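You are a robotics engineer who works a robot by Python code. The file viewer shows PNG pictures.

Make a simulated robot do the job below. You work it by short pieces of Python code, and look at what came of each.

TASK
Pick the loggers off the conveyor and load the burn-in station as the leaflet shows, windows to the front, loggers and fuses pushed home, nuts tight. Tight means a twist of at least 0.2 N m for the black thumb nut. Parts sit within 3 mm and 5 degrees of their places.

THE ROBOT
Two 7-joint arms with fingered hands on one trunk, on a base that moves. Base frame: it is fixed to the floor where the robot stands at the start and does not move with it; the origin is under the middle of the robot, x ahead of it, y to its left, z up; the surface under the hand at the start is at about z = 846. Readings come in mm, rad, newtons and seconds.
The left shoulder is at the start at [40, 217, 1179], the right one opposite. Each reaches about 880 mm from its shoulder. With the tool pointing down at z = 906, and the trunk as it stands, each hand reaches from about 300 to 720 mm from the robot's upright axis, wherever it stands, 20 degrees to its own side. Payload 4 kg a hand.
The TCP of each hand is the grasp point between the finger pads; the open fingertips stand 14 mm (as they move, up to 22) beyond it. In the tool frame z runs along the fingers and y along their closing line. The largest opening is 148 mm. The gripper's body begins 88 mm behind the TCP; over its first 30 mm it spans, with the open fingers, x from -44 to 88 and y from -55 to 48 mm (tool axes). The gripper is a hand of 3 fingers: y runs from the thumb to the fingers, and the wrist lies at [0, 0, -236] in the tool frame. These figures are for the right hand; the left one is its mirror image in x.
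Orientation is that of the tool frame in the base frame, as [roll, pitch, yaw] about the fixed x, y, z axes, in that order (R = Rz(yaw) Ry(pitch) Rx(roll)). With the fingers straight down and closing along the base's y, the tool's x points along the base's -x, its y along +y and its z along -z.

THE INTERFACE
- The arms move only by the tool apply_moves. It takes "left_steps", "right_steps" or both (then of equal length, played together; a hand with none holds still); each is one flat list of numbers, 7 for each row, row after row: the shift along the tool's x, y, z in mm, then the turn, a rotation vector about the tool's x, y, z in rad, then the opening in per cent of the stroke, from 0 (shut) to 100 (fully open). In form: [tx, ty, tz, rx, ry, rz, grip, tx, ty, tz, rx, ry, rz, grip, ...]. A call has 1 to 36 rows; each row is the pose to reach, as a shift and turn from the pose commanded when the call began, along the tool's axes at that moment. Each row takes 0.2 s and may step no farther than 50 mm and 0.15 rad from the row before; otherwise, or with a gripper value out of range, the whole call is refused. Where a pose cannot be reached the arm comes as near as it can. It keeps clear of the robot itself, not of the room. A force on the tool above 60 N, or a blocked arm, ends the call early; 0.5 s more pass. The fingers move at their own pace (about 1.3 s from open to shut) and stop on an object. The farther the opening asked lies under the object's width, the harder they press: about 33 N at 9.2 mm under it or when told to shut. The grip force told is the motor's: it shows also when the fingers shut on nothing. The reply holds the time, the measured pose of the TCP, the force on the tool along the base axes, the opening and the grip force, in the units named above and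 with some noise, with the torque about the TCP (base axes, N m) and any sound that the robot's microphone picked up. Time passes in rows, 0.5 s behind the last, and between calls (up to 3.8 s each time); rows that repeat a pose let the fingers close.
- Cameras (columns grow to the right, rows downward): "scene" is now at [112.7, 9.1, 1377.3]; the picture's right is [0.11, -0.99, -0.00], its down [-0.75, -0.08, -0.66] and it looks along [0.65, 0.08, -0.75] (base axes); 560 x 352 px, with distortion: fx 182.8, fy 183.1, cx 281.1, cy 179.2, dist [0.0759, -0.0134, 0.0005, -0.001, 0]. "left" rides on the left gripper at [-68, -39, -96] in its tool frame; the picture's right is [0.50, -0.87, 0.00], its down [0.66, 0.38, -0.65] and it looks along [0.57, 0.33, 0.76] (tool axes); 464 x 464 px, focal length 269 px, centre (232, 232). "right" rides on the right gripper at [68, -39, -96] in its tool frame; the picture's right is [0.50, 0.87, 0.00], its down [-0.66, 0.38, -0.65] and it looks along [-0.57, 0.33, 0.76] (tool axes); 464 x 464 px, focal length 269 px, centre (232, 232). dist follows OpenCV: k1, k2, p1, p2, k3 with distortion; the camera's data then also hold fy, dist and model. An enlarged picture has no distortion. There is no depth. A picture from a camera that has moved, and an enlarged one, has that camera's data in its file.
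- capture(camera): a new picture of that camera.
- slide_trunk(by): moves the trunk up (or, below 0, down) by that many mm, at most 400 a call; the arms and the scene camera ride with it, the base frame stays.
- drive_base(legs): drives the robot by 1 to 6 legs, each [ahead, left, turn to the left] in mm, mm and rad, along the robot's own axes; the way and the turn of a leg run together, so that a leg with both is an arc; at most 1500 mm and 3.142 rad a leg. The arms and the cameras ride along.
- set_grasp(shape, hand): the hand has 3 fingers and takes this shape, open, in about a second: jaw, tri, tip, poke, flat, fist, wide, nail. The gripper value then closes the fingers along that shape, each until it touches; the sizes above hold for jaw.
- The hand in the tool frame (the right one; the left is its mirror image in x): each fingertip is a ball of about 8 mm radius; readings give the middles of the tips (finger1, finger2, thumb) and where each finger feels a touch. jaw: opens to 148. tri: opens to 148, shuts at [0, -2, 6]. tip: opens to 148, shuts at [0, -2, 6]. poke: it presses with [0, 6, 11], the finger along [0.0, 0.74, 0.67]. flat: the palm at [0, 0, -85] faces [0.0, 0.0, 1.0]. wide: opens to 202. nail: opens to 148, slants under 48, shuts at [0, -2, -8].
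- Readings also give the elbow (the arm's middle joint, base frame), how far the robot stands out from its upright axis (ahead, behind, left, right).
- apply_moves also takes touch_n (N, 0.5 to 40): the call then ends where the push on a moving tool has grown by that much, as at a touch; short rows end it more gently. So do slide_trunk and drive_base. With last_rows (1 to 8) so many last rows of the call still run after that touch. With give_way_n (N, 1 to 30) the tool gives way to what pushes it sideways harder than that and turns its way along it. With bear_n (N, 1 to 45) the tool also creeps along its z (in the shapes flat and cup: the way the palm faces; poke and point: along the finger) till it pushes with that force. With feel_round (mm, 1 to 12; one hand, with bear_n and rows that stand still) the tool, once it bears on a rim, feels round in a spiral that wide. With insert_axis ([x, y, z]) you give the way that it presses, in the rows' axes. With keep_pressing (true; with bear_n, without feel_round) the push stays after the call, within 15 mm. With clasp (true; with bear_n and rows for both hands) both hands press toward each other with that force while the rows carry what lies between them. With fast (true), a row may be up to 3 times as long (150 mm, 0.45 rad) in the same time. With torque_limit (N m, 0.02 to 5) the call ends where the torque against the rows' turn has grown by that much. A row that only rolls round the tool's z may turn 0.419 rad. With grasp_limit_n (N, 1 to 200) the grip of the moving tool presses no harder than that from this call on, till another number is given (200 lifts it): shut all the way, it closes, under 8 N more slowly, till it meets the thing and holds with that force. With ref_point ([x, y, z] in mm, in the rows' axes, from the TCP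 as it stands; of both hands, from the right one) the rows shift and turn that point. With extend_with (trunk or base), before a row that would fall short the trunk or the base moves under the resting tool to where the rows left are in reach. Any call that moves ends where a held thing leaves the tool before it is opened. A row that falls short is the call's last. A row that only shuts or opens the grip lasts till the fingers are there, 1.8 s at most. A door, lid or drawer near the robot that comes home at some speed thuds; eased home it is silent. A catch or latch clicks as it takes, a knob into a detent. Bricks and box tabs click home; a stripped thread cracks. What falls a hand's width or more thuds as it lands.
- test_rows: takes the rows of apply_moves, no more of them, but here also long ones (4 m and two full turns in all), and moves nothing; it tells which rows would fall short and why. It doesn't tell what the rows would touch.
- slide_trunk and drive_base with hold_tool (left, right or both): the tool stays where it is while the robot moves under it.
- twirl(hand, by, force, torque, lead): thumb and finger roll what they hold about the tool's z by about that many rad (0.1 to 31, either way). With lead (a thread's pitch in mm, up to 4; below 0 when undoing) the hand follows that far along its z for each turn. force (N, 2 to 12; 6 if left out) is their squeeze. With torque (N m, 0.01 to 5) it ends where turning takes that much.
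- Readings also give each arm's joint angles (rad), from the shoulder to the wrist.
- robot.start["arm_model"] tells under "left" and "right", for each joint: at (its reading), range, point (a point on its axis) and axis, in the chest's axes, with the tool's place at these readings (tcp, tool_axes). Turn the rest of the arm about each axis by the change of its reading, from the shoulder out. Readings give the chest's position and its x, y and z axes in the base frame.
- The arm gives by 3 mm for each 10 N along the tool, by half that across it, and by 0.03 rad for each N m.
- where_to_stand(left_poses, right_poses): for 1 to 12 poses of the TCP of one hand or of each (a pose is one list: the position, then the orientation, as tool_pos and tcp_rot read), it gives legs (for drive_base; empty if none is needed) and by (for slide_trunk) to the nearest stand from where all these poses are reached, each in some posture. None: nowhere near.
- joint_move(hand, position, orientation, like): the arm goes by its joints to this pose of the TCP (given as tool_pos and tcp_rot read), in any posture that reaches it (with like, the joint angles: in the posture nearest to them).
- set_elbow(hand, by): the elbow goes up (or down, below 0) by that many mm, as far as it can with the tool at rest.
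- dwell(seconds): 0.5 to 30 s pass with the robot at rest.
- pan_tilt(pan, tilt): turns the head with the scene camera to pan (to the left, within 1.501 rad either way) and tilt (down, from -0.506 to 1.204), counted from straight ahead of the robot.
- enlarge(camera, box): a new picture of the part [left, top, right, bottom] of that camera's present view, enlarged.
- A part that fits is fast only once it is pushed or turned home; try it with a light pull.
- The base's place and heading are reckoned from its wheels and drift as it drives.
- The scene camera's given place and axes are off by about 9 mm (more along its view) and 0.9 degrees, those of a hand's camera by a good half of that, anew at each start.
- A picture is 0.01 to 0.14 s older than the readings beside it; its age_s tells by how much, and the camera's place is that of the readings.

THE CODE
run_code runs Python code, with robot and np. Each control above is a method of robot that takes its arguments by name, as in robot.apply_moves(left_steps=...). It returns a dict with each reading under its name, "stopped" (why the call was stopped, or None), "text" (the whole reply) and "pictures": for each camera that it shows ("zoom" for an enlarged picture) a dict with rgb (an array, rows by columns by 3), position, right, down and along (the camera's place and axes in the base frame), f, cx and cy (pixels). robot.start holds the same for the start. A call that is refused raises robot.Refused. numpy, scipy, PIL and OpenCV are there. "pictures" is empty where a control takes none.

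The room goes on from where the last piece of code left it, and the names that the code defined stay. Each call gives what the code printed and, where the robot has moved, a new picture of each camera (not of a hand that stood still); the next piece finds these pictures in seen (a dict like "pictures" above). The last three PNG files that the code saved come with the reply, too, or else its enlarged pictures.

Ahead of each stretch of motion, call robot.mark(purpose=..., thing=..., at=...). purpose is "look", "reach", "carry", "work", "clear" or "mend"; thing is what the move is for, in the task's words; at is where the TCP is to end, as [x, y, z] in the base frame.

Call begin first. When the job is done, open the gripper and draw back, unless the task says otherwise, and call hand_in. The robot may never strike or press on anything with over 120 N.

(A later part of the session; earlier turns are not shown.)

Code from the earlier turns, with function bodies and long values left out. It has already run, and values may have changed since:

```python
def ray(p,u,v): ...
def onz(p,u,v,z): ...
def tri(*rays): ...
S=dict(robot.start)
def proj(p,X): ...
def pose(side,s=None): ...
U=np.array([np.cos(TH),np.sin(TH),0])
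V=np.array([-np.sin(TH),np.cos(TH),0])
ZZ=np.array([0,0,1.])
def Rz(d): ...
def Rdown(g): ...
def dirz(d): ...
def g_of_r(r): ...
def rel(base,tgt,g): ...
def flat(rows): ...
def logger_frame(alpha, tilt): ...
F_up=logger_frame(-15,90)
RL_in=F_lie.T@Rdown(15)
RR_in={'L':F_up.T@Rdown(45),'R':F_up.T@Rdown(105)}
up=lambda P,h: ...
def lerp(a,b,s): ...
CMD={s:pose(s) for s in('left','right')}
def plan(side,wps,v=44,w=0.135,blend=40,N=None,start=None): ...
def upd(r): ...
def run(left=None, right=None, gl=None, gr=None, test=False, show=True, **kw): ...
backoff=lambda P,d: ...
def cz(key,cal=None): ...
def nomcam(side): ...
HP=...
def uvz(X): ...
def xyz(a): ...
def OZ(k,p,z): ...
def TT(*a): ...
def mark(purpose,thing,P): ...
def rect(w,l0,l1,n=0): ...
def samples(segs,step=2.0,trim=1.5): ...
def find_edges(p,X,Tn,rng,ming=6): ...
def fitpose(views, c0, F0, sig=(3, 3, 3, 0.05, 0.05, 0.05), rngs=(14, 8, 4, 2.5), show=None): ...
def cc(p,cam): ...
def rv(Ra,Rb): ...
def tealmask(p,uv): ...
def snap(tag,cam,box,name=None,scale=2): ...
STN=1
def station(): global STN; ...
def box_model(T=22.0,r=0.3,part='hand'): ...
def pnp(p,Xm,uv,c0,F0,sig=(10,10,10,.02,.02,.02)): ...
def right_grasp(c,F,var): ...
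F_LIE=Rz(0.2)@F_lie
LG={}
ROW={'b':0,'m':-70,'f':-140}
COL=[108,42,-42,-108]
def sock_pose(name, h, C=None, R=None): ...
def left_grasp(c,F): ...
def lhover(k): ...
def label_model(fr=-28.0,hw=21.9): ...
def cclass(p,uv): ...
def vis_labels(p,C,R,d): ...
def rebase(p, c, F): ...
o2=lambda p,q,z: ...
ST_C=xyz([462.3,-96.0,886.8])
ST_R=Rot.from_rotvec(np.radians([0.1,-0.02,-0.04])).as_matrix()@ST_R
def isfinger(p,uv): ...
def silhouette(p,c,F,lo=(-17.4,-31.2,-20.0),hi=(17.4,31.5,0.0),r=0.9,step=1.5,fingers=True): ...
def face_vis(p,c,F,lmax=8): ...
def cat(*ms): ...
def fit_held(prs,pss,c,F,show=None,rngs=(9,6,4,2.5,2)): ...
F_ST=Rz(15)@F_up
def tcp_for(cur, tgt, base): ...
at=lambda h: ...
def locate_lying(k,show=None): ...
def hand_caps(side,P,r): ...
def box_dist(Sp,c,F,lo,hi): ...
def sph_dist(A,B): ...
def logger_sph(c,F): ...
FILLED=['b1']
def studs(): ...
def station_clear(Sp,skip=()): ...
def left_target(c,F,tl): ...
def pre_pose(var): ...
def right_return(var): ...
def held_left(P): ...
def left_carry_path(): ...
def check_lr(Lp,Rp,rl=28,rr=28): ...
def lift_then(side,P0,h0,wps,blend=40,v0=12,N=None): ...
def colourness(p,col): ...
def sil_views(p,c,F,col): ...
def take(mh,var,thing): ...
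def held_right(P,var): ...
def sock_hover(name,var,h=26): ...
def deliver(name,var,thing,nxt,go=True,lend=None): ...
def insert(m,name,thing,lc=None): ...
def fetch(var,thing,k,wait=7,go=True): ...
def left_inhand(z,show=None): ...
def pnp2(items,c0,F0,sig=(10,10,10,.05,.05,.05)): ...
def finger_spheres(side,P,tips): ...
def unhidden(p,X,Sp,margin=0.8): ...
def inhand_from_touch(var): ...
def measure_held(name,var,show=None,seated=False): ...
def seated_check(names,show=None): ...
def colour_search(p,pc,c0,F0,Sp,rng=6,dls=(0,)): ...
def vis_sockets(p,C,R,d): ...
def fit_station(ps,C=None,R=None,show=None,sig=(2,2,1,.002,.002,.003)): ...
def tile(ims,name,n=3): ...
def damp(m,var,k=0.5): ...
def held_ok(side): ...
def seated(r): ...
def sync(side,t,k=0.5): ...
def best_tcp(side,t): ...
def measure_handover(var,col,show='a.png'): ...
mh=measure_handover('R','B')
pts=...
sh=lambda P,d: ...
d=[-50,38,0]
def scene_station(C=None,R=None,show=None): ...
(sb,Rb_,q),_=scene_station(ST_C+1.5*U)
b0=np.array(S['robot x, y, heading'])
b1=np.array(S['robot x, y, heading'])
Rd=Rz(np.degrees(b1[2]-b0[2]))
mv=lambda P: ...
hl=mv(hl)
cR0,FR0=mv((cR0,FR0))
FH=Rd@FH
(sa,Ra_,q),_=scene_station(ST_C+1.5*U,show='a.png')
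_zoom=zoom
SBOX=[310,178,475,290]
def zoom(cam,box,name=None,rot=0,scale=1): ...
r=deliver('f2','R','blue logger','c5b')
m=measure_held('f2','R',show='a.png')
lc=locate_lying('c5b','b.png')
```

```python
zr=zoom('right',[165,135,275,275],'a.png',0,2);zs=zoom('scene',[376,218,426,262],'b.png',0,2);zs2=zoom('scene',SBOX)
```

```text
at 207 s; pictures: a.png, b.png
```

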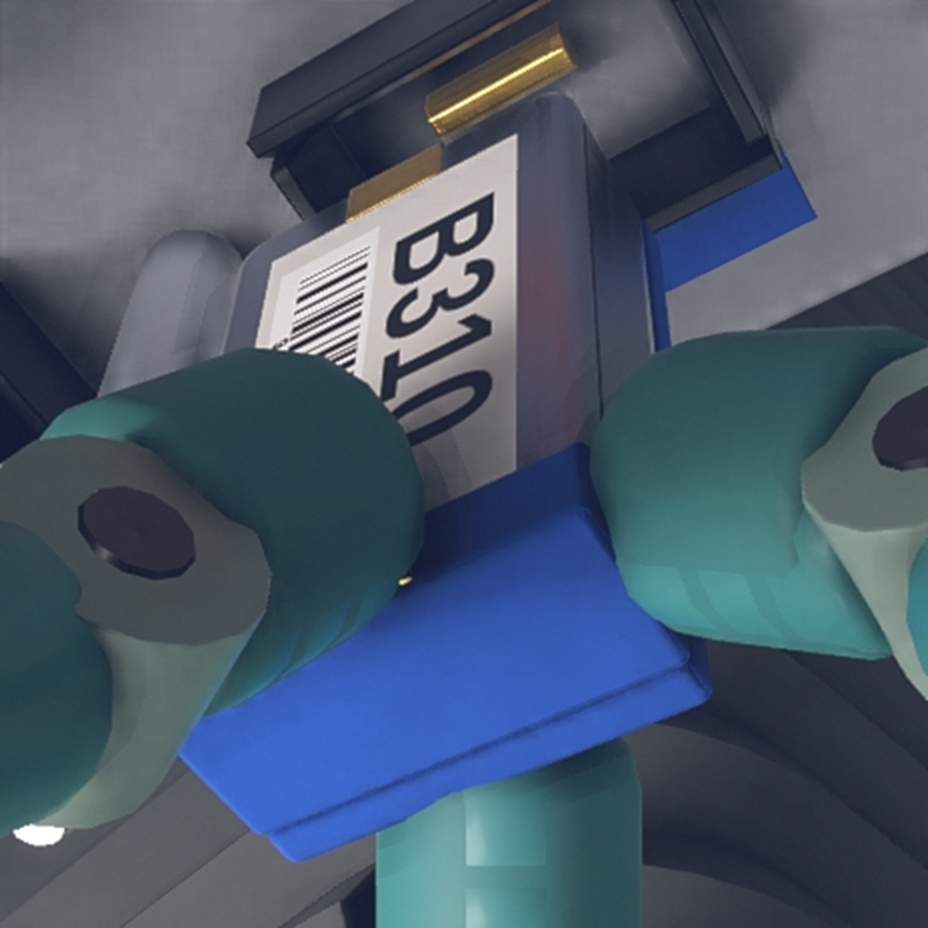

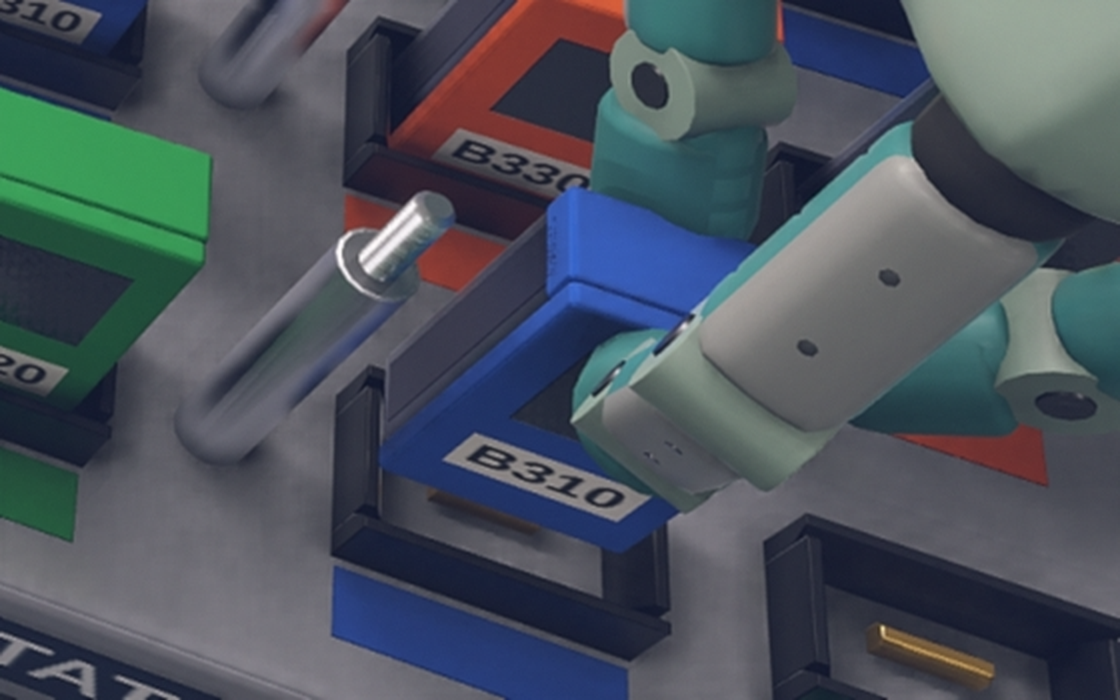

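```python
def manual_R(m,name,pr_,ps_):
    cs,Fs=m['cs'],m['Fs'];ps=[cc(zs2,'s'),cc(zs,'s')];cs2,Fs2,q2=fit_station(ps,ST_C+2*U)
    a=rebase(cc(zr,'r'),cs,Fs);s_=rebase(ps[1],cs2,Fs2);c0,F0=held_right(m['tcp'],'R');c0s,F0s=Fs.T@(c0-cs),Fs.T@F0
    itR=(a,[(-17.4,31.4,-.4),(17.4,31.4,-.4),(-17.2,31.3,-19.8),(-17.2,-31,-19.8),(17.2,-31,-19.8)],pr_,.5)
    XS=[(12.27,-10.9,0),(-12.27,-10.9,0),(-12.27,-21.8,0),(12.27,-21.8,0),(10.55,-3.6,0),(17.4,-31.2,-.4),(-17.4,-31.2,-.4),(17.2,31.3,-19.8)]
    itS=(s_,[x for x,q in zip(XS,ps_) if q],[q for q in ps_ if q],1)
    c,F,e=pnp2([itR,itS],c0s,F0s);print(e.round(1),'\n foot',c+F@[0,-31.2,-10]-[ROW[name[0]],COL[int(name[1])],0],'tilt',rv(F,F_ST),'auto',m['bot'])
    mm=dict(m);mm['cur']=(cs+Fs@c,Fs@F);return mm
mm=manual_R(m,'f2',[(715,694),(294,864),(586,510),(572,87),(245,259)],[(477,433),(652,497),(615,522),(442,460),(512,417),(379,467),(621,556),(570,185)])
```

```text
[-1.4  1.9 -0.4 -0.5 -1.9 -0.9 -2.2  0.5  0.2 -1.6 -0.7  0.3 -0.5  0.  -0.   0.5  0.6  0.2 -0.8  1.2  1.3  0.4 -0.1 -0.2  3.5  0.9] 
 foot [-1.    7.33 24.98] tilt [ 0.05 -0.59 -1.4 ] auto [-2.22  8.24 26.23]
at 207 s; pictures: none, as the robot has not moved
```

```python
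CMD['right']=(best_tcp('right',m['tcp'][0]),pose('right')[1]);CMD['left']=(best_tcp('left',lc[2][0])+[0,0,.5],pose('left')[1])
r=insert(damp(mm,'R',.6),'f2','blue logger',lc)
assert seated(r)
FILLED.append('f2')
r=fetch('R','green logger','c5b')
mh=measure_handover('R','G');seated_check(['f2'],'b.png')
```

```text
t 210.1 stopped: stopped in row 12 (right hand): the force on the tool changed by as much as was asked; the commanded pose now lies on the row's line, as far along as the tool got
  left [575.8 458.  959. ] err [-0.78 -1.8   2.25] [-0.22  0.24  0.11] F [0.1, 0.5, 0.2] T [0.02, -0.03, 0.0] op 36.6 gf 2.9 tips [[-26.5, 14.8, 6.7], [17.4, 10.4, 6.2], [-0.3, -27.6, 6.4]]
  right [ 275.6 -225.2  948.3] err [-0.86 -0.47  9.15] [-0.04 -0.27 -0.16] F [0.1, -0.7, 0.9] T [-0.01, 0.03, 0.0] op 21.8 gf 24.7 tips [[13.8, 8.6, 5.9], [-16.0, 9.3, 5.2], [-0.1, -14.8, 4.3]]
  + left_touch : [[-23.7, 8.4, 5.5], [10.5, 6.1, 6.3], [-5.0, -22.7, 6.0]]
  + right_touch : [[8.5, 5.9, 4.4], [-13.8, 6.3, 5.3], [-2.7, -11.2, 4.2]]
  + left joints allow a turn about the tool's z of : [1.222, -5.061]
  + right joints allow a turn about the tool's z of : [3.142, -3.665]
  + heard : snap
  + stopped in row 12 (right hand) : the force on the tool changed by as much as was asked; the commanded pose now lies on the row's line, as far along as the tool got
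height of foot by the arm [-0.91 -0.45  0.65] heard snap
24 18 hands [213, 173, 138, 107, 71, 39, 27, 23] station [3, 3, 3, 3, 9, 20, 46, 61, 63] lying [99, 99, 99, 99, 99, 99, 99, 99, 99, 99, 99, 99, 99, 99, 99, 99, 99, 99]
every row is in reach
t 216.7 stopped: stopped in row 24 (left hand): the held thing left the tool; the commanded pose is now the measured one
  left [ 410.8   -0.4 1050. ] err [ 0.46 -2.5   4.95] [-0.09  0.4   0.28] F [0.2, -0.3, 0.3] T [-0.02, -0.01, 0.01] op 17.7 gf 0.0 tips [[-16.3, 9.4, 6.1], [10.5, 6.5, 6.2], [0.4, -19.3, 6.7]]
  right [ 439.4  -63.9 1096.6] err [-0.96 -0.81 -0.4 ] [ 0.12 -0.32  0.16] F [-0.6, 0.2, 0.2] T [-0.01, 0.01, -0.02] op 41.5 gf 0.1 tips [[23.5, 13.8, 6.4], [-24.7, 14.1, 6.0], [0.4, -29.0, 5.2]]
  + left joints allow a turn about the tool's z of : [3.84, -4.363]
  + right joints allow a turn about the tool's z of : [2.269, -3.665]
  + heard : thud
  + stopped in row 24 (left hand) : the held thing left the tool; the commanded pose is now the measured one
left sees (0.46, 32, 132) in hand [-0.41 22.85  1.13] [-0.87 -0.71 -0.06] world [ 417.61  -14.58 1066.77]
right sees 0 shift from guess [0. 0. 0.] from usual [-0.15  6.18 -2.07] from right tcp [  5.46 -57.01   9.5 ]
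f2 (0.44, 89, 100) off [-0.01  0.    0.42] [-0.01  0.88 -2.26]
at 217 s; pictures: scene, right, left, a.png, b.png
```

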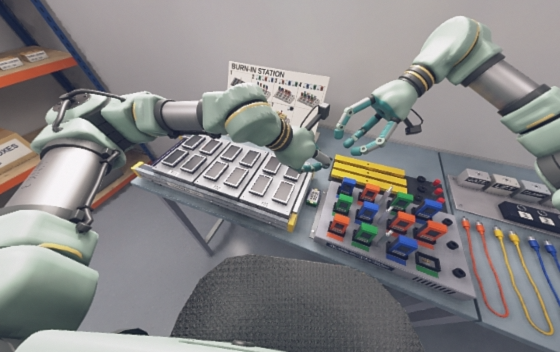

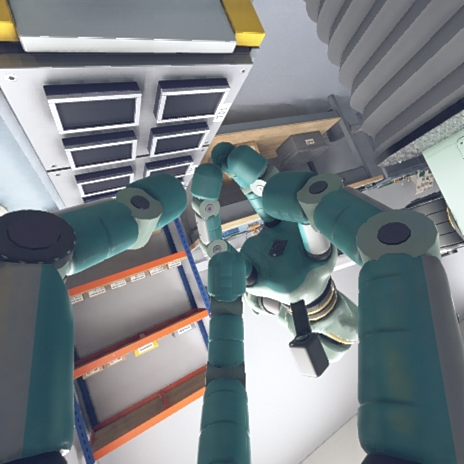

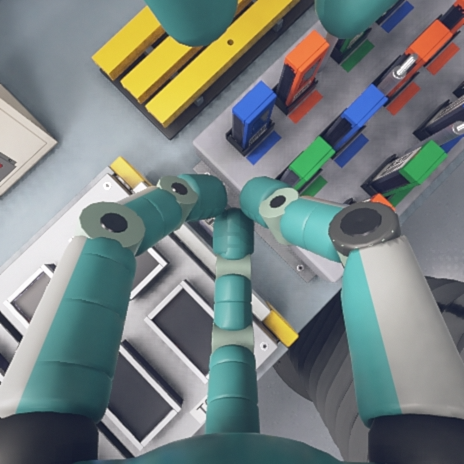

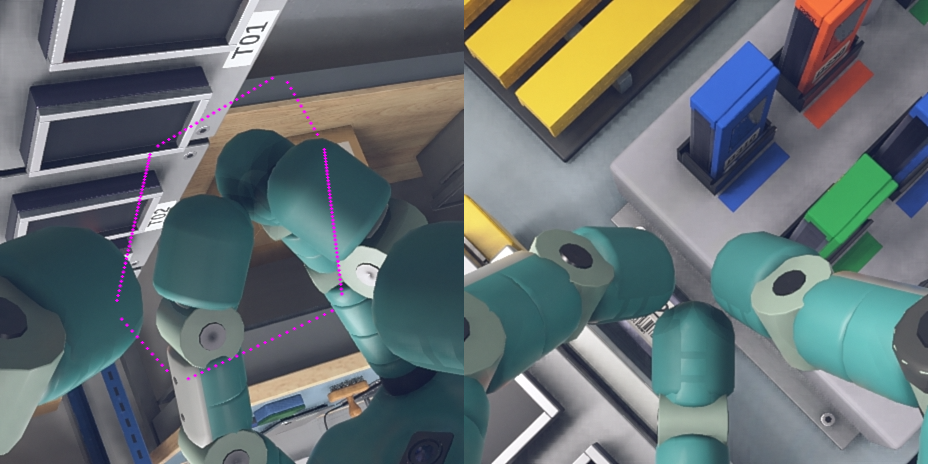

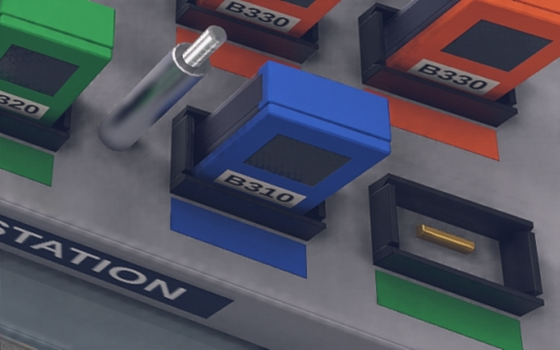

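```python
station()
snap('sd','scene',[290,170,340,222],'a.png');snap('ld','left',[170,170,300,300],'b.png');snap('sdw','scene',[260,140,480,300],'c.png')
```

```text
at 217 s; pictures: a.png, b.png, c.png
```

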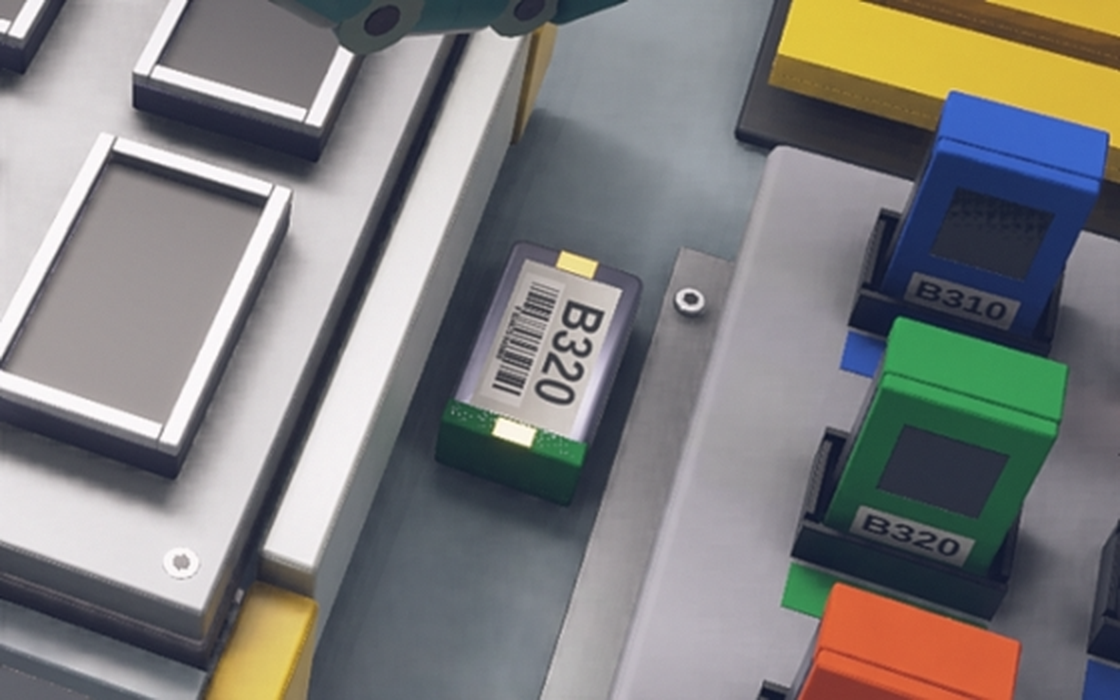

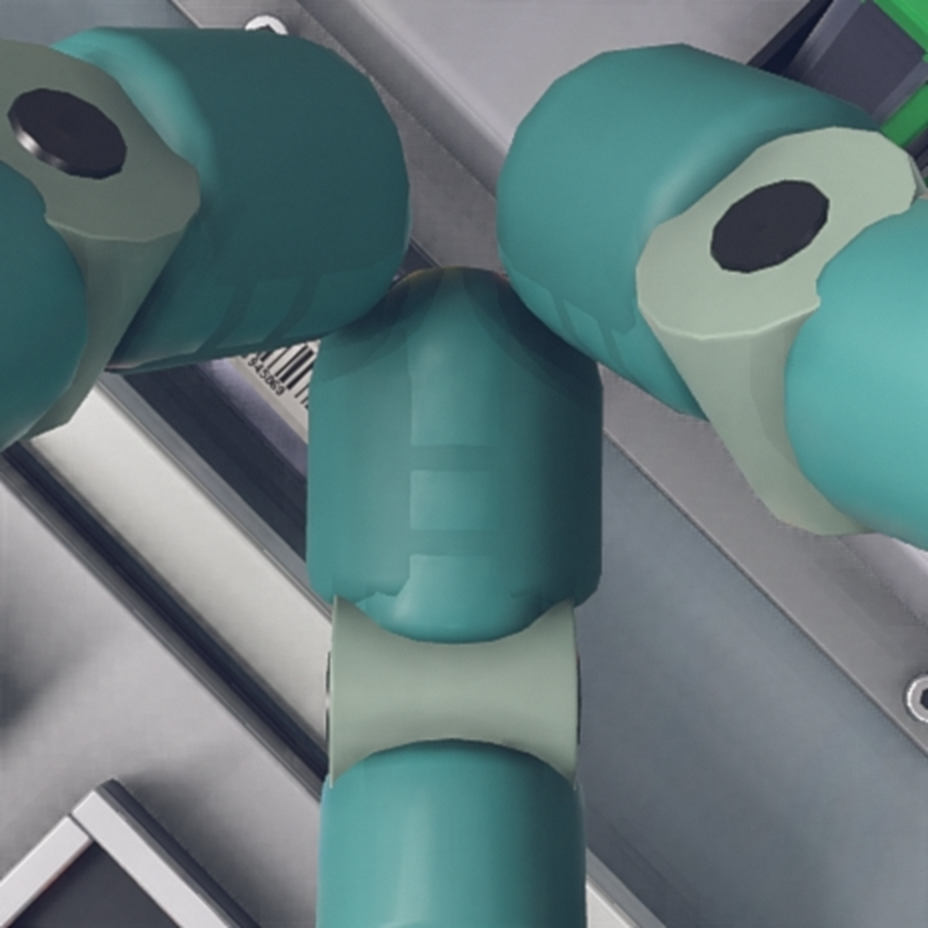

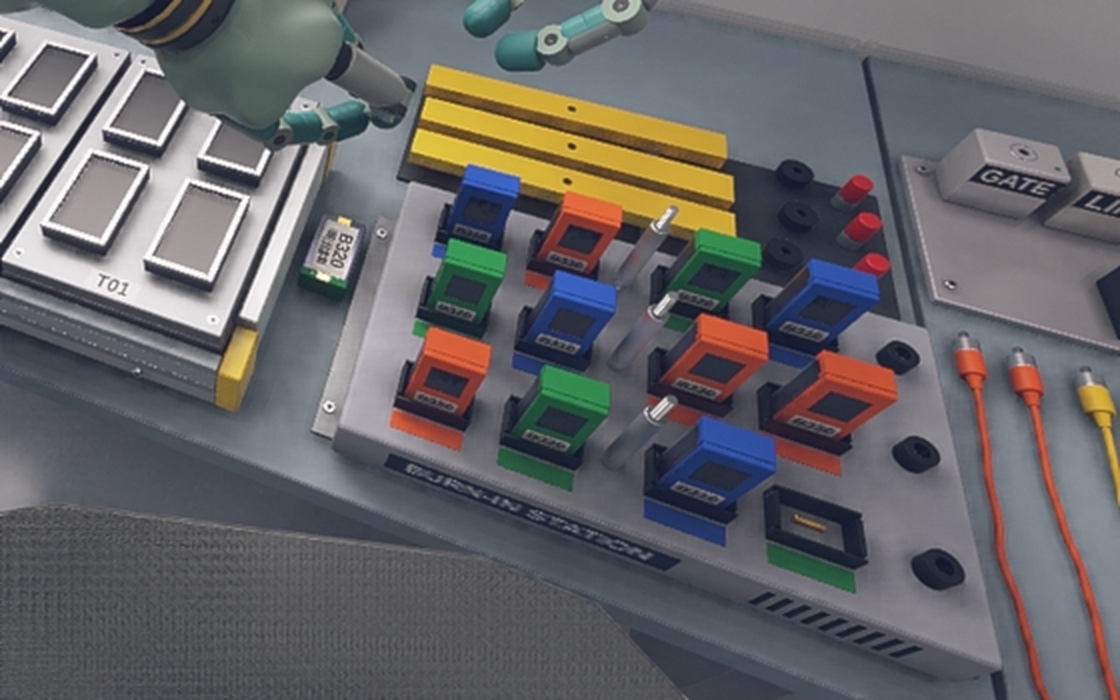

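```python
FILLED=list(dict.fromkeys(FILLED))
(sa,Ra_,q),_=scene_station(ST_C+2*U);SOFF=ST_C-sa;print('scene offset to arm frame',SOFF)
def SZ(k,p,z): return uvz(onz(cz(k),(p[0]+.5)/2,(p[1]+.5)/2,z))
for n,p_ in dict(botL=(515,239),botR=(644,274),topR=(583,468),topL=(440,421)).items(): print(n,SZ('sd',p_,866))
print('table z check: top end lower corners',SZ('sd',(435,459),846),SZ('sd',(571,505),846))
print('flange',SZ('sd',(681,248),848.5),'deck corner',SZ('sd',(772,146),886.6),'deck edge',SZ('sd',(640,660),886.6))
print('bar1 left end',SZ('sd',(776,58),872.5),'tray',SZ('sd',(737,131),850))
for z_ in(915,920,925): print(z_,'stop top right edge',SZ('sd',(313,571),z_),SZ('sd',(529,40),z_))
print('stop near-right top',TT('s_cv',(722,548),'r1c',(400,238)),'far-right top',TT('s_cv',(851,257),'r1b',(236,280)))
print('far cap',TT('s_cv',(872,222),'l_cv',(799,2)), TT('s_cv',(857,302),'r1b',(110,217)))
print('leaflet BR',uvz(np.array([652.76,-4.7,861])),'bars left ends',[OZ('l2c',p_,874.4) for p_ in((62,400),(133,470),(180,497),(251,568),(281,600))])
snap('sb','scene',[300,125,380,185],'a.png')
```

```text
scene offset to arm frame [-2.34  0.14  0.16]
botL [462.33 119.89 866.  ]
botR [463.72  85.61 866.  ]
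topR [399.54  85.04 866.  ]
topL [399.65 121.44 866.  ]
table z check: top end lower corners [401.86 121.25 846.  ] [401.54  85.6  846.  ]
flange [490.53  78.97 848.5 ] deck corner [500.7   64.16 886.6 ] deck edge [341.05  59.89 886.6 ]
bar1 left end [546.07  69.68 872.5 ] tray [536.47  74.02 850.  ]
915 stop top right edge [318.51 130.49 915.  ] [486.39 129.46 915.  ]
920 stop top right edge [315.56 129.84 920.  ] [481.62 128.82 920.  ]
925 stop top right edge [312.61 129.19 925.  ] [476.85 128.18 925.  ]
stop near-right top (array([318.93, 130.74, 915.07]), 0.57) far-right top (array([495.62, 131.1 , 916.63]), 1.05)
far cap (array([522.25, 130.17, 913.95]), 2.87) (array([499.67, 123.07, 872.56]), 3.08)
leaflet BR [631.73 164.41 861.  ] bars left ends [array([659.93,  73.59, 874.4 ]), array([630.79,  73.21, 874.4 ]), array([615.75,  69.12, 874.4 ]), array([586.81,  68.96, 874.4 ]), array([574.24,  69.29, 874.4 ])]
at 217 s; pictures: a.png
```

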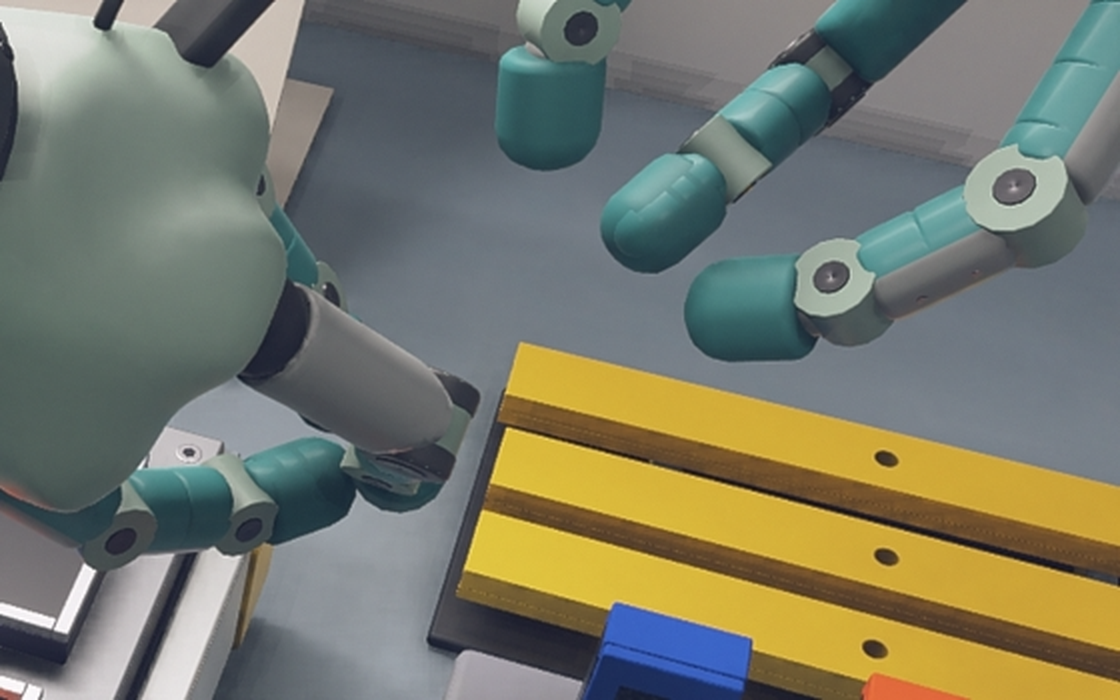

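```python
print(S['robot x, y, heading'],S['left_joint angles'],S['right_joint angles'])
print('leaflet corner',uvz(onz(cz('s_lf'),388.5,331.5,846)),'foot',uvz(onz(cz('s_lf'),428,249,846)),'top right',uvz(tri(ray(cz('s_lf'),446,79),ray(cz('r_lf'),464-406,464-62))[0]))
FW=np.c_[U,V,ZZ]
OB={'stop':((290,123,872),(522,145,916)),'pallets':((290,143,872),(522,640,926.5)),'nests':((320,163,926),(495,615,940)),'deck':((280,-290,846),(501,62,887)),'bars':((544,-182,846),(661,74,873)),'table':((250,-400,800),(850,700,846))}
def leaf_d(Sp):
    n=np.array([-np.cos(.42),0,np.sin(.42)]);Fl=FW@np.c_[-n,[0,1,0],[np.sin(.42),0,np.cos(.42)]]
    return box_dist(Sp,xyz([640,160,846]),Fl,(0,0,0),(4,410,300))
def room_clear(Sp,skip=()):
    d={k:box_dist(Sp,np.zeros(3),FW,*b_) for k,b_ in OB.items() if k not in skip};d['loggers']=station_clear(Sp);d['leaflet']=leaf_d(Sp)
    k=min(d,key=d.get);return k,round(d[k])
def hand_caps(side,P,r):
    t,R=P;out=[]
    rm=np.interp(r,[8,17,28.5,36,82],[48,51.7,56.3,59,70]);rd=np.interp(r,[8,17,28.5,36,82],[22,29,38,44,82])
    for az in(30,150,270):
        e=dirz(az);pts_=[e*r+5.8*ZZ,e*rd-17*ZZ,e*rm-46*ZZ,e*33-88*ZZ]
        for j,((a_,b_),rad) in enumerate(zip(zip(pts_,pts_[1:]),(9.5,10,11))):
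            out+=[np.r_[t+R@(a_+(b_-a_)*s),8.3 if j==0 and s==0 else rad] for s in(0,.25,.5,.75)]
    out+=[np.r_[t+R@[0,0,z],rad] for z,rad in((-115,48),(-150,42),(-190,42),(-236,48))]
    o,M=nomcam(side);out+=[np.r_[t+R@(o-M[:,2]*d),16] for d in(5,18,30)]
    return np.array(out)
RDR=logger_frame(-15,56)@RL_in;TIP=np.array([71,41,6.])
def tip_at(u,v,z): return xyz([u,v,z])-RDR@TIP,RDR
for q in((444,103,930),(444,103,874),(500,103,874),(545,103,874),(580,120,874)):
    print(q,room_clear(hand_caps('left',tip_at(*q),82),('table',)))
FV=Rz(180)@F_LIE;RL_B=FV.T@Rdown(-44.8)
gB=(xyz([565,117,866])+FV@[0,-16.5,-4],FV@RL_B);print('grasp',gB[0],room_clear(hand_caps('left',gB,36),('table',)))
RR_in['F']=F_up.T@Rdown(-15)
d=[48,-38,0];hlB=(hl[0]+d+FH@[0,0,-3],FH@RL_B)
gF=right_grasp(cR0+d+FH@[0,0,-20],FR0@np.diag([-1,1,-1]),'F');stand=backoff(gF,110)
Lw=[tip_at(444,103,1000),tip_at(444,103,874),tip_at(580,120,874),tip_at(580,120,930),up(gB,60),gB,up(gB,110),lerp(up(gB,150),hlB,.5),hlB]
run([sh(x,d) for x in Lw],[sh(x,d) for x in [stand]*8+[backoff(gF,36)]],100,g_of_r(28),test=True)
gs=sock_hover('f3','F');run(None,[sh(backoff(gF,36),d),lerp(sh(gF,d),(np.r_[gs[0][:2],1072],gs[1]),.5),(np.r_[gs[0][:2],1072],gs[1]),sock_hover('f3','F',-8)],None,0,test=True)
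```

```text
[-50.0, 38.1, -0.005] [1.529, 0.546, -1.377, 2.213, -2.334, 1.288, -0.705] [1.524, 0.623, -1.203, 1.391, -1.553, 2.012, 0.757]
leaflet corner [636.25 174.5  846.  ] foot [829.7 174.6 846. ] top right [ 763.51  172.82 1116.57]
(444, 103, 930) ('stop', 16)
(444, 103, 874) ('stop', 9)
(500, 103, 874) ('stop', 9)
(545, 103, 874) ('stop', 9)
(580, 120, 874) ('stop', 10)
grasp [591.98 -37.43 862.  ] ('bars', -3)
left hand would fall short: row 2, 3, 4 (row 2: joint 5 at its end (1 is at the shoulder); short by 97.0 mm and 0.0 rad; another posture of the arm reaches the last pose; with extend_with the robot looks for a place from which the rows are in reach)
every row is in reach
at 217 s; pictures: scene
```

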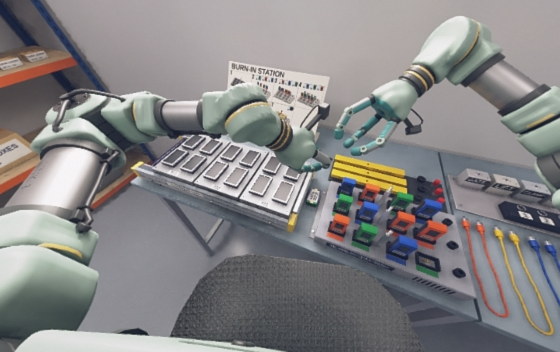

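```python
for d in([0,0,0],[48,-38,0]):
  for al,tl_ in((-15,56),(-25,56),(-15,48),(-25,48),(-30,52),(-15,42)):
    RDR=logger_frame(al,tl_)@RL_in
    W_=[tip_at(446,101,1000),tip_at(446,101,874),tip_at(545,103,874),tip_at(585,130,874)]
    cl=[room_clear(hand_caps('left',w,82),('table',)) for w in W_[1:]]
    rt=robot.test_rows(left_steps=flat([rel(CMD['left'],sh(x,d),100) for x in W_]))
    print(d,al,tl_,cl,rt['text'][:110].replace('\n',' '))
for uu,vv in((565,128),(570,130),(560,132)):
    gB=(xyz([uu,vv,866])+FV@[0,-16.5,-4],FV@RL_B);print(uu,vv,room_clear(hand_caps('left',gB,36),('table',)),room_clear(hand_caps('left',gB,36),('table','bars')),np.linalg.norm(gB[0]+236*ZZ-[43,217,1178]))
```

```text
[0, 0, 0] -15 56 [('stop', 11), ('stop', 9), ('stop', 14)] left hand would fall short: row 2 (row 2: joint 3, 5 at its end (1 is at the shoulder); short by 33.0 mm and 0
[0, 0, 0] -25 56 [('stop', 5), ('stop', 3), ('pallets', 13)] left hand would fall short: row 2, 3, 4 (row 2: joint 5 at its end (1 is at the shoulder); short by 95.0 mm an
[0, 0, 0] -15 48 [('stop', 11), ('stop', 9), ('leaflet', 16)] left hand would fall short: row 3, 4 (row 3: the arm would meet the other arm; short by 36.0 mm and 0.0 rad; a
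[0, 0, 0] -25 48 [('stop', 6), ('stop', 4), ('leaflet', 6)] left hand would fall short: row 3 (row 3: the arm would meet the other arm; short by 11.0 mm and 0.0 rad; anot
[0, 0, 0] -30 52 [('stop', 2), ('stop', 0), ('leaflet', 9)] left hand would fall short: row 2, 3 (row 2: joint 5 at its end (1 is at the shoulder); short by 43.0 mm and 0
[0, 0, 0] -15 42 [('stop', 11), ('stop', 10), ('leaflet', 4)] left hand would fall short: row 3, 4 (row 3: the arm would meet the other arm; short by 59.0 mm and 0.0 rad; a
[48, -38, 0] -15 56 [('stop', 11), ('stop', 9), ('stop', 14)] left hand would fall short: row 2, 3, 4 (row 2: joint 5 at its end (1 is at the shoulder); short by 95.0 mm an
[48, -38, 0] -25 56 [('stop', 5), ('stop', 3), ('pallets', 13)] left hand would fall short: row 2, 3, 4 (row 2: joint 5 at its end (1 is at the shoulder); short by 127.0 mm a
[48, -38, 0] -15 48 [('stop', 11), ('stop', 9), ('leaflet', 16)] left hand would fall short: row 2 (row 2: joint 5 at its end (1 is at the shoulder); short by 14.0 mm and 0.0 
[48, -38, 0] -25 48 [('stop', 6), ('stop', 4), ('leaflet', 6)] left hand would fall short: row 2, 3 (row 2: joint 5 at its end (1 is at the shoulder); short by 35.0 mm and 0
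[48, -38, 0] -30 52 [('stop', 2), ('stop', 0), ('leaflet', 9)] left hand would fall short: row 2, 3 (row 2: joint 5 at its end (1 is at the shoulder); short by 91.0 mm and 0
[48, -38, 0] -15 42 [('stop', 11), ('stop', 10), ('leaflet', 4)] every row is in reach left fingertips at the last pose, as now bent (base frame): [[616.0, 4.0, 932.0], [604.0
565 128 ('bars', 7) ('pallets', 19) 608.5710280679735
570 130 ('bars', 9) ('pallets', 24) 613.1706730683218
560 132 ('bars', 11) ('pallets', 14) 603.0729539337775
at 217 s; pictures: scene
```

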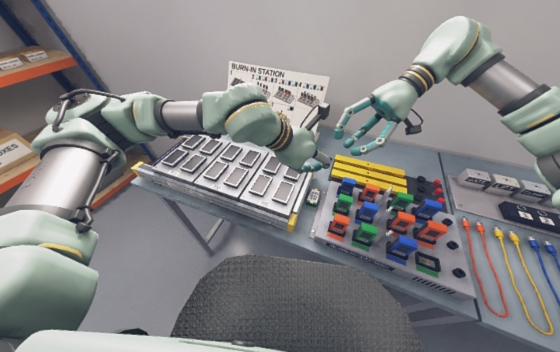

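```python
RDR=logger_frame(-15,49)@RL_in
gF=right_grasp(cR0+FH@[0,0,-20],FR0@np.diag([-1,1,-1]),'F');stand=backoff(gF,130);stand=(stand[0]+[0,-40,0],stand[1])
CMD['right']=(best_tcp('right',HP[STN]['right'][0]),pose('right')[1]);CMD['left']=(best_tcp('left',HP[STN]['left'][0]),pose('left')[1])
hov=tip_at(445,102,897)
Lp=[CMD['left']]*2+plan('left',[tip_at(440,104,965),hov],blend=30,v=30);Rp=plan('right',[stand])
gl=[0,0,20,45,70,90,100]
print(len(Lp),len(Rp),[round(sph_dist(hand_caps('left',Lp[i],8+.74*gl[min(i,6)]),hand_caps('right',Rp[min(i,len(Rp)-1)],28))) for i in range(len(Lp))],[room_clear(hand_caps('left',x,82)) for x in Lp[-5:]])
rt=run(Lp+[tip_at(445,102,872),tip_at(566,103,872),tip_at(582,131,872)],Rp,gl,None,test=True)
if 'every row' in rt['text']:
    mark('mend','green logger',hov);r=run(Lp,Rp,gl,None)
    station();snap('l5','left',[160,220,310,400],'a.png');snap('s5','scene',[285,150,365,225],'b.png')
```

```text
12 10 [54, 64, 69, 71, 69, 65, 66, 71, 86, 99, 102, 104] [('pallets', 43), ('stop', 31), ('stop', 13), ('stop', 11), ('stop', 11)]
every row is in reach
t 220.9 stopped: None
  left [502.7 -29.8 963.2] err [-1.12 -0.39  0.39] [0.06 0.11 0.07] F [-0.7, -0.4, -0.2] T [-0.01, -0.01, 0.04] op 146.9 gf 0.1 tips [[-71.3, 40.9, 5.1], [70.7, 41.0, 5.1], [-0.6, -82.4, 5.8]]
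  right [ 480.8 -158.8 1163.1] err [-2.23 -0.69  1.34] [ 0.1  -0.03  0.25] F [0.1, -0.1, 0.0] T [-0.03, 0.0, 0.03] op 41.5 gf 0.1 tips [[23.5, 13.8, 6.4], [-24.7, 14.1, 6.0], [0.4, -29.0, 5.2]]
  + left joints allow a turn about the tool's z of : [4.189, -2.443]
  + right joints allow a turn about the tool's z of : [4.014, -2.094]
at 221 s; pictures: scene, right, left, a.png, b.png
```

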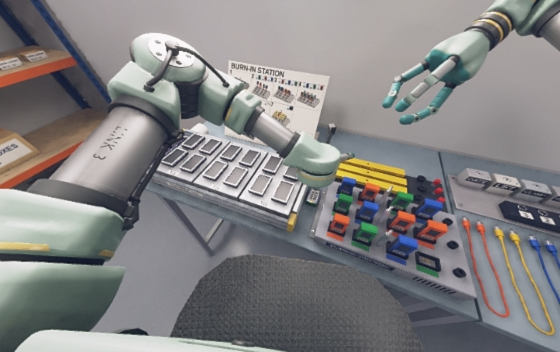

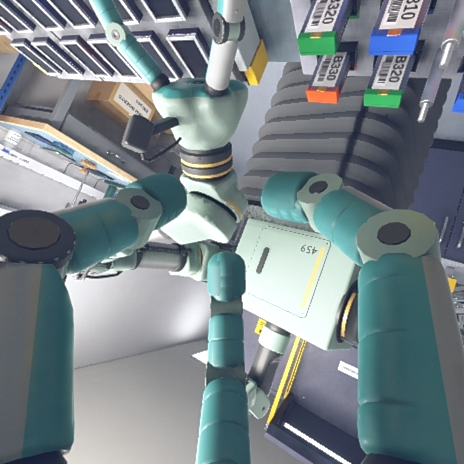

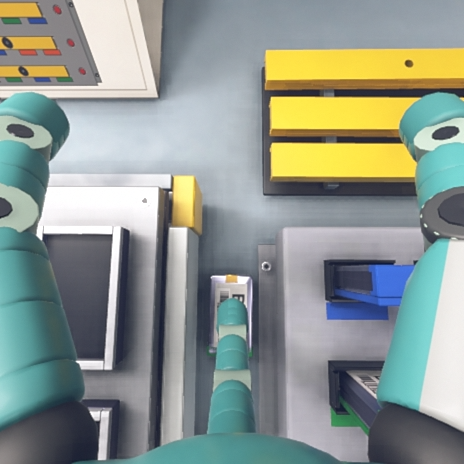

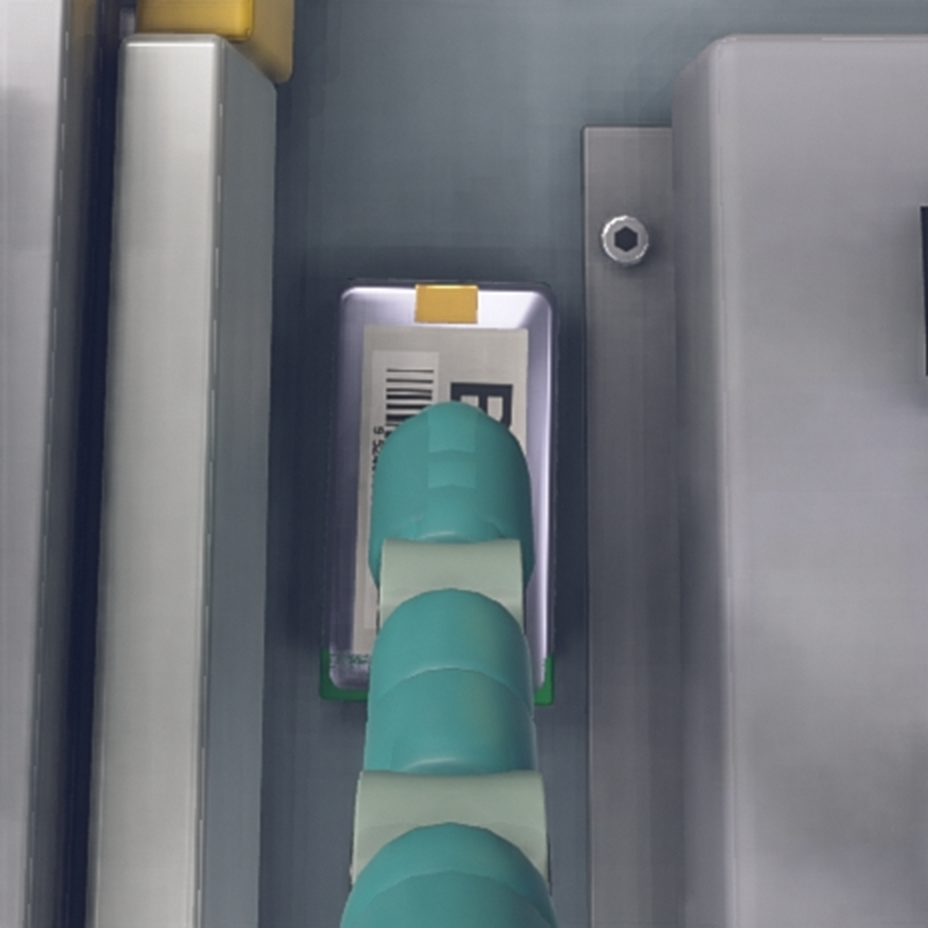

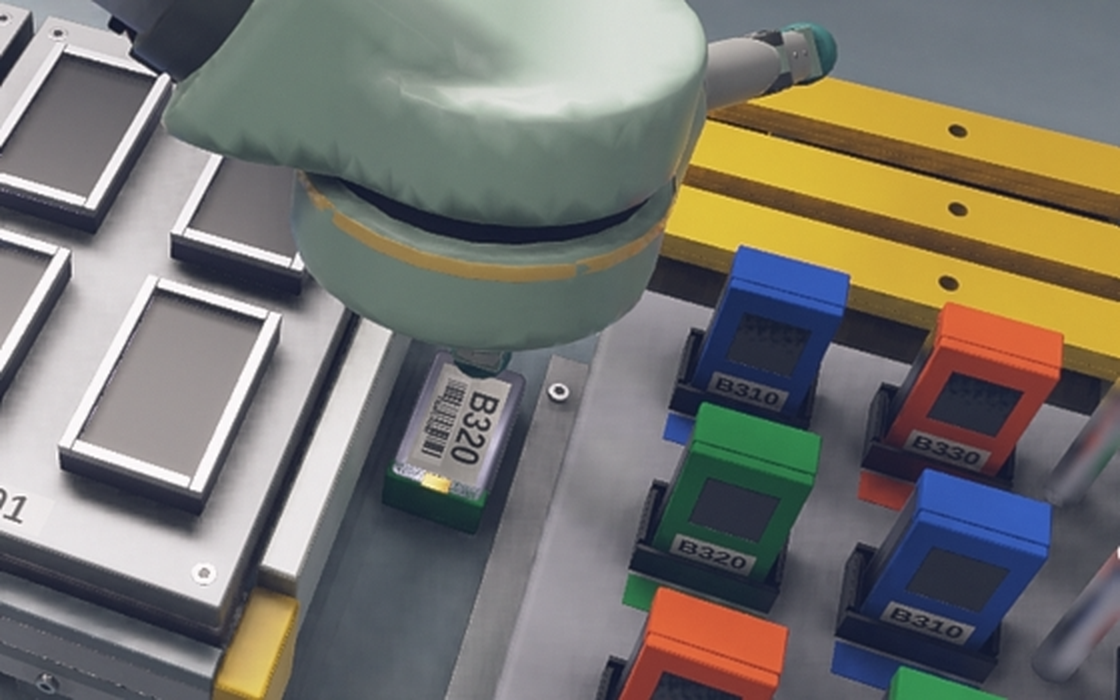

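```python
import inspect
z1=zoom('scene',[130,130,430,330],'a.png')
z2=zoom('left',[0,0,464,464],'b.png')
print(S['left_fingertips'],S['left_opening'])
```

```text
[[-71.3, 40.9, 5.1], [70.7, 41.0, 5.1], [-0.6, -82.4, 5.8]] 146.9
at 221 s; pictures: a.png, b.png
```

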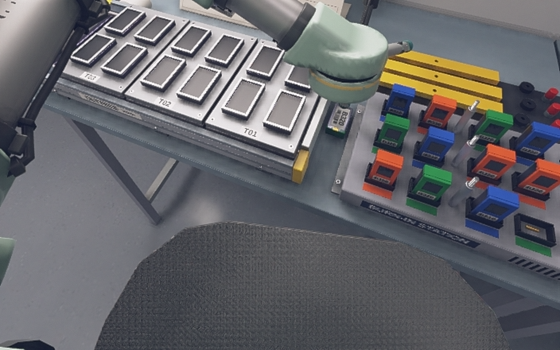

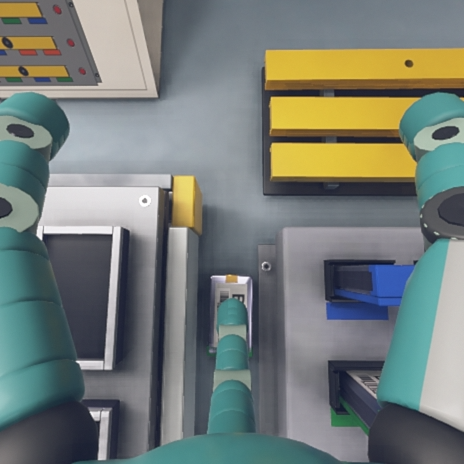

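```python
for u,v,z in [(445,102,873),(480,102,873),(520,103,873),(566,103,873),(582,131,873)]:
    P=tip_at(u,v,z);H=hand_caps('left',P,82)
    print(u,v,room_clear(H,()) )
print(uvz(pose('left')[0]+pose('left')[1]@TIP), uvz(CMD['left'][0]+CMD['left'][1]@TIP))
```

```text
445 102 ('stop', 10)
480 102 ('stop', 10)
520 103 ('stop', 9)
566 103 ('stop', 13)
582 131 ('stop', 18)
[443.88 101.3  897.49] [445. 102. 897.]
at 221 s; pictures: none, as the robot has not moved
```

```python
mark('mend','green logger',tip_at(445,102,874))
Lp=[tip_at(445.5,102.5,z) for z in (889,882,878,875,873,871,869,867)]
r=run(Lp,None,100,None,touch_n=3)
print(uvz(pose('left')[0]+pose('left')[1]@TIP),S['left_touch'])
```

```text
t 223.7 stopped: stopped in row 8 (left hand): the force on the tool changed by as much as was asked; the commanded pose now lies on the row's line, as far along as the tool got
  left [504.  -30.6 935.7] err [-0.43 -1.55  2.89] [0.06 0.31 0.2 ] F [0.8, -1.0, 0.9] T [0.0, 0.07, 0.0] op 147.1 gf 0.0 tips [[-71.3, 40.9, 5.1], [70.4, 41.3, 6.6], [-0.6, -82.4, 5.8]]
  + left_touch : [None, [76.1, 45.5, 11.9], None]
  + left joints allow a turn about the tool's z of : [4.189, -2.269]
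  + stopped in row 8 (left hand) : the force on the tool changed by as much as was asked; the commanded pose now lies on the row's line, as far along as the tool got
[445.13 100.69 870.16] [None, [76.1, 45.5, 11.9], None]
at 224 s; pictures: scene, left
```

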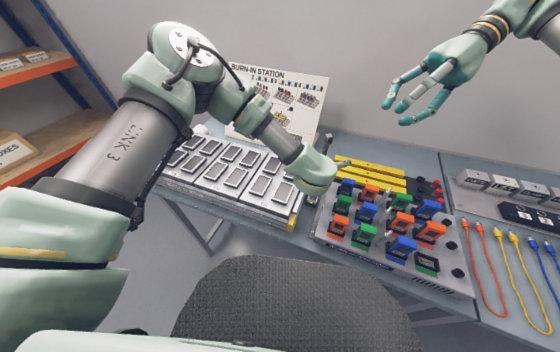

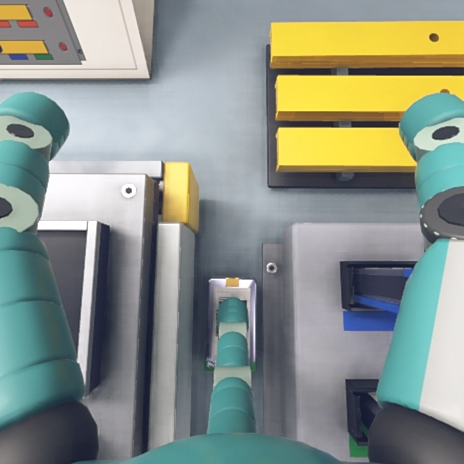

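```python
P0=CMD['left']
def dr(du,dv,dz): return (P0[0]+xyz([du,dv,dz])-xyz([0,0,0]),P0[1])
mark('mend','green logger',dr(60,0,-3))
Lp=[dr(0,0,-1.5),dr(2,0.3,-2.8),dr(8,0.6,-3),dr(18,1,-3),dr(31,1,-3),dr(44,1,-3),dr(55,1,-3),dr(60,1,-3)]
r=run(Lp,None,100,None)
print(uvz(pose('left')[0]+pose('left')[1]@TIP),S['left_touch'])
```

```text
t 225.8 stopped: None
  left [560.2 -44.4 933. ] err [-2.01  0.76  0.3 ] [ 0.16  0.46 -0.16] F [-0.8, 0.2, 6.8] T [0.07, 0.37, 0.02] op 147.1 gf 0.0 tips [[-71.3, 40.9, 5.1], [69.9, 40.4, 5.9], [-0.6, -82.4, 5.8]]
  + left_touch : [None, [76.3, 43.3, 11.6], None]
  + left joints allow a turn about the tool's z of : [4.014, -2.618]
[502.43 102.09 867.88] [None, [76.3, 43.3, 11.6], None]
at 226 s; pictures: scene, left
```

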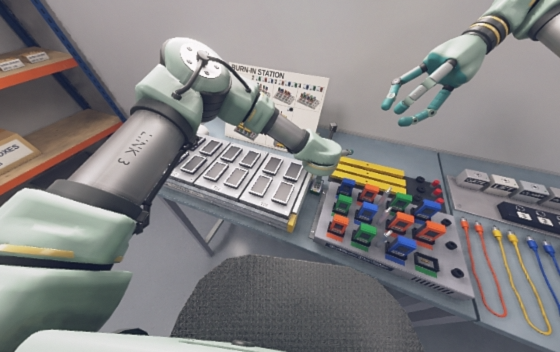

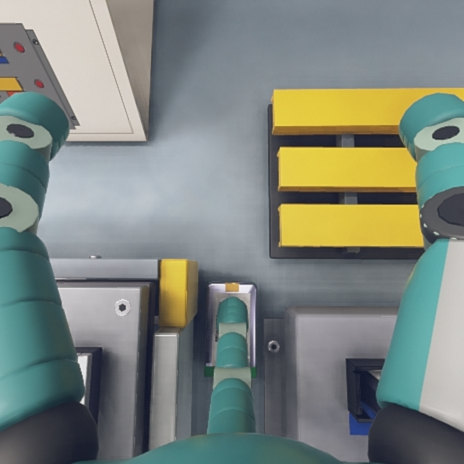

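```python
mark('mend','green logger',dr(137,29,-3))
Lp=plan('left',[dr(122,1,-2.6),dr(138,29,-2.6)],v=13,blend=12)
Lp+=[dr(138,29,-2.6),dr(138,29,5),dr(138,29,25),dr(136,29,50)]
rt=run(Lp,None,100,None,test=True)
r=run(Lp,None,100,None)
print(uvz(pose('left')[0]+pose('left')[1]@TIP),S['left_touch'])
```

```text
every row is in reach
t 229.3 stopped: None
  left [643.3 -35.7 983.7] err [ 0.43  2.09 -2.  ] [-0.07 -0.16 -0.17] F [-0.6, 0.0, 0.5] T [0.01, -0.01, 0.0] op 147.1 gf 0.0 tips [[-71.3, 40.9, 5.1], [70.9, 41.1, 6.6], [-0.6, -82.4, 5.8]]
  + left joints allow a turn about the tool's z of : [3.665, -3.316]
[581.2  131.94 918.01] [None, [76.3, 43.3, 11.6], None]
at 229 s; pictures: scene, left
```

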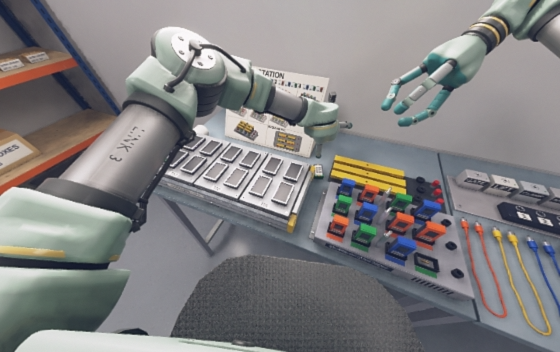

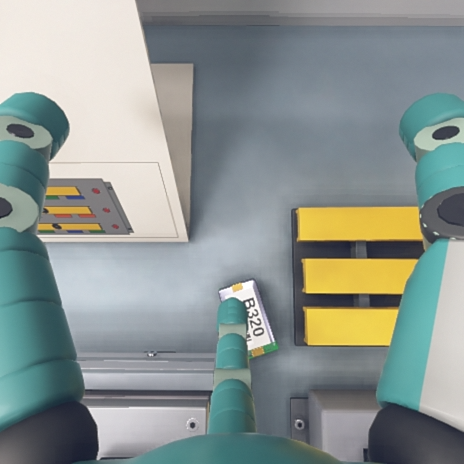

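```python
zl=snap('fl1','left',[200,265,300,365],'a.png',2)
zs=snap('fs1','scene',[300,152,340,190],'b.png',2)
print(zl['rgb'].shape,zs['rgb'].shape)
```

```text
(464, 464, 3) (350, 560, 3)
at 229 s; pictures: a.png, b.png
```

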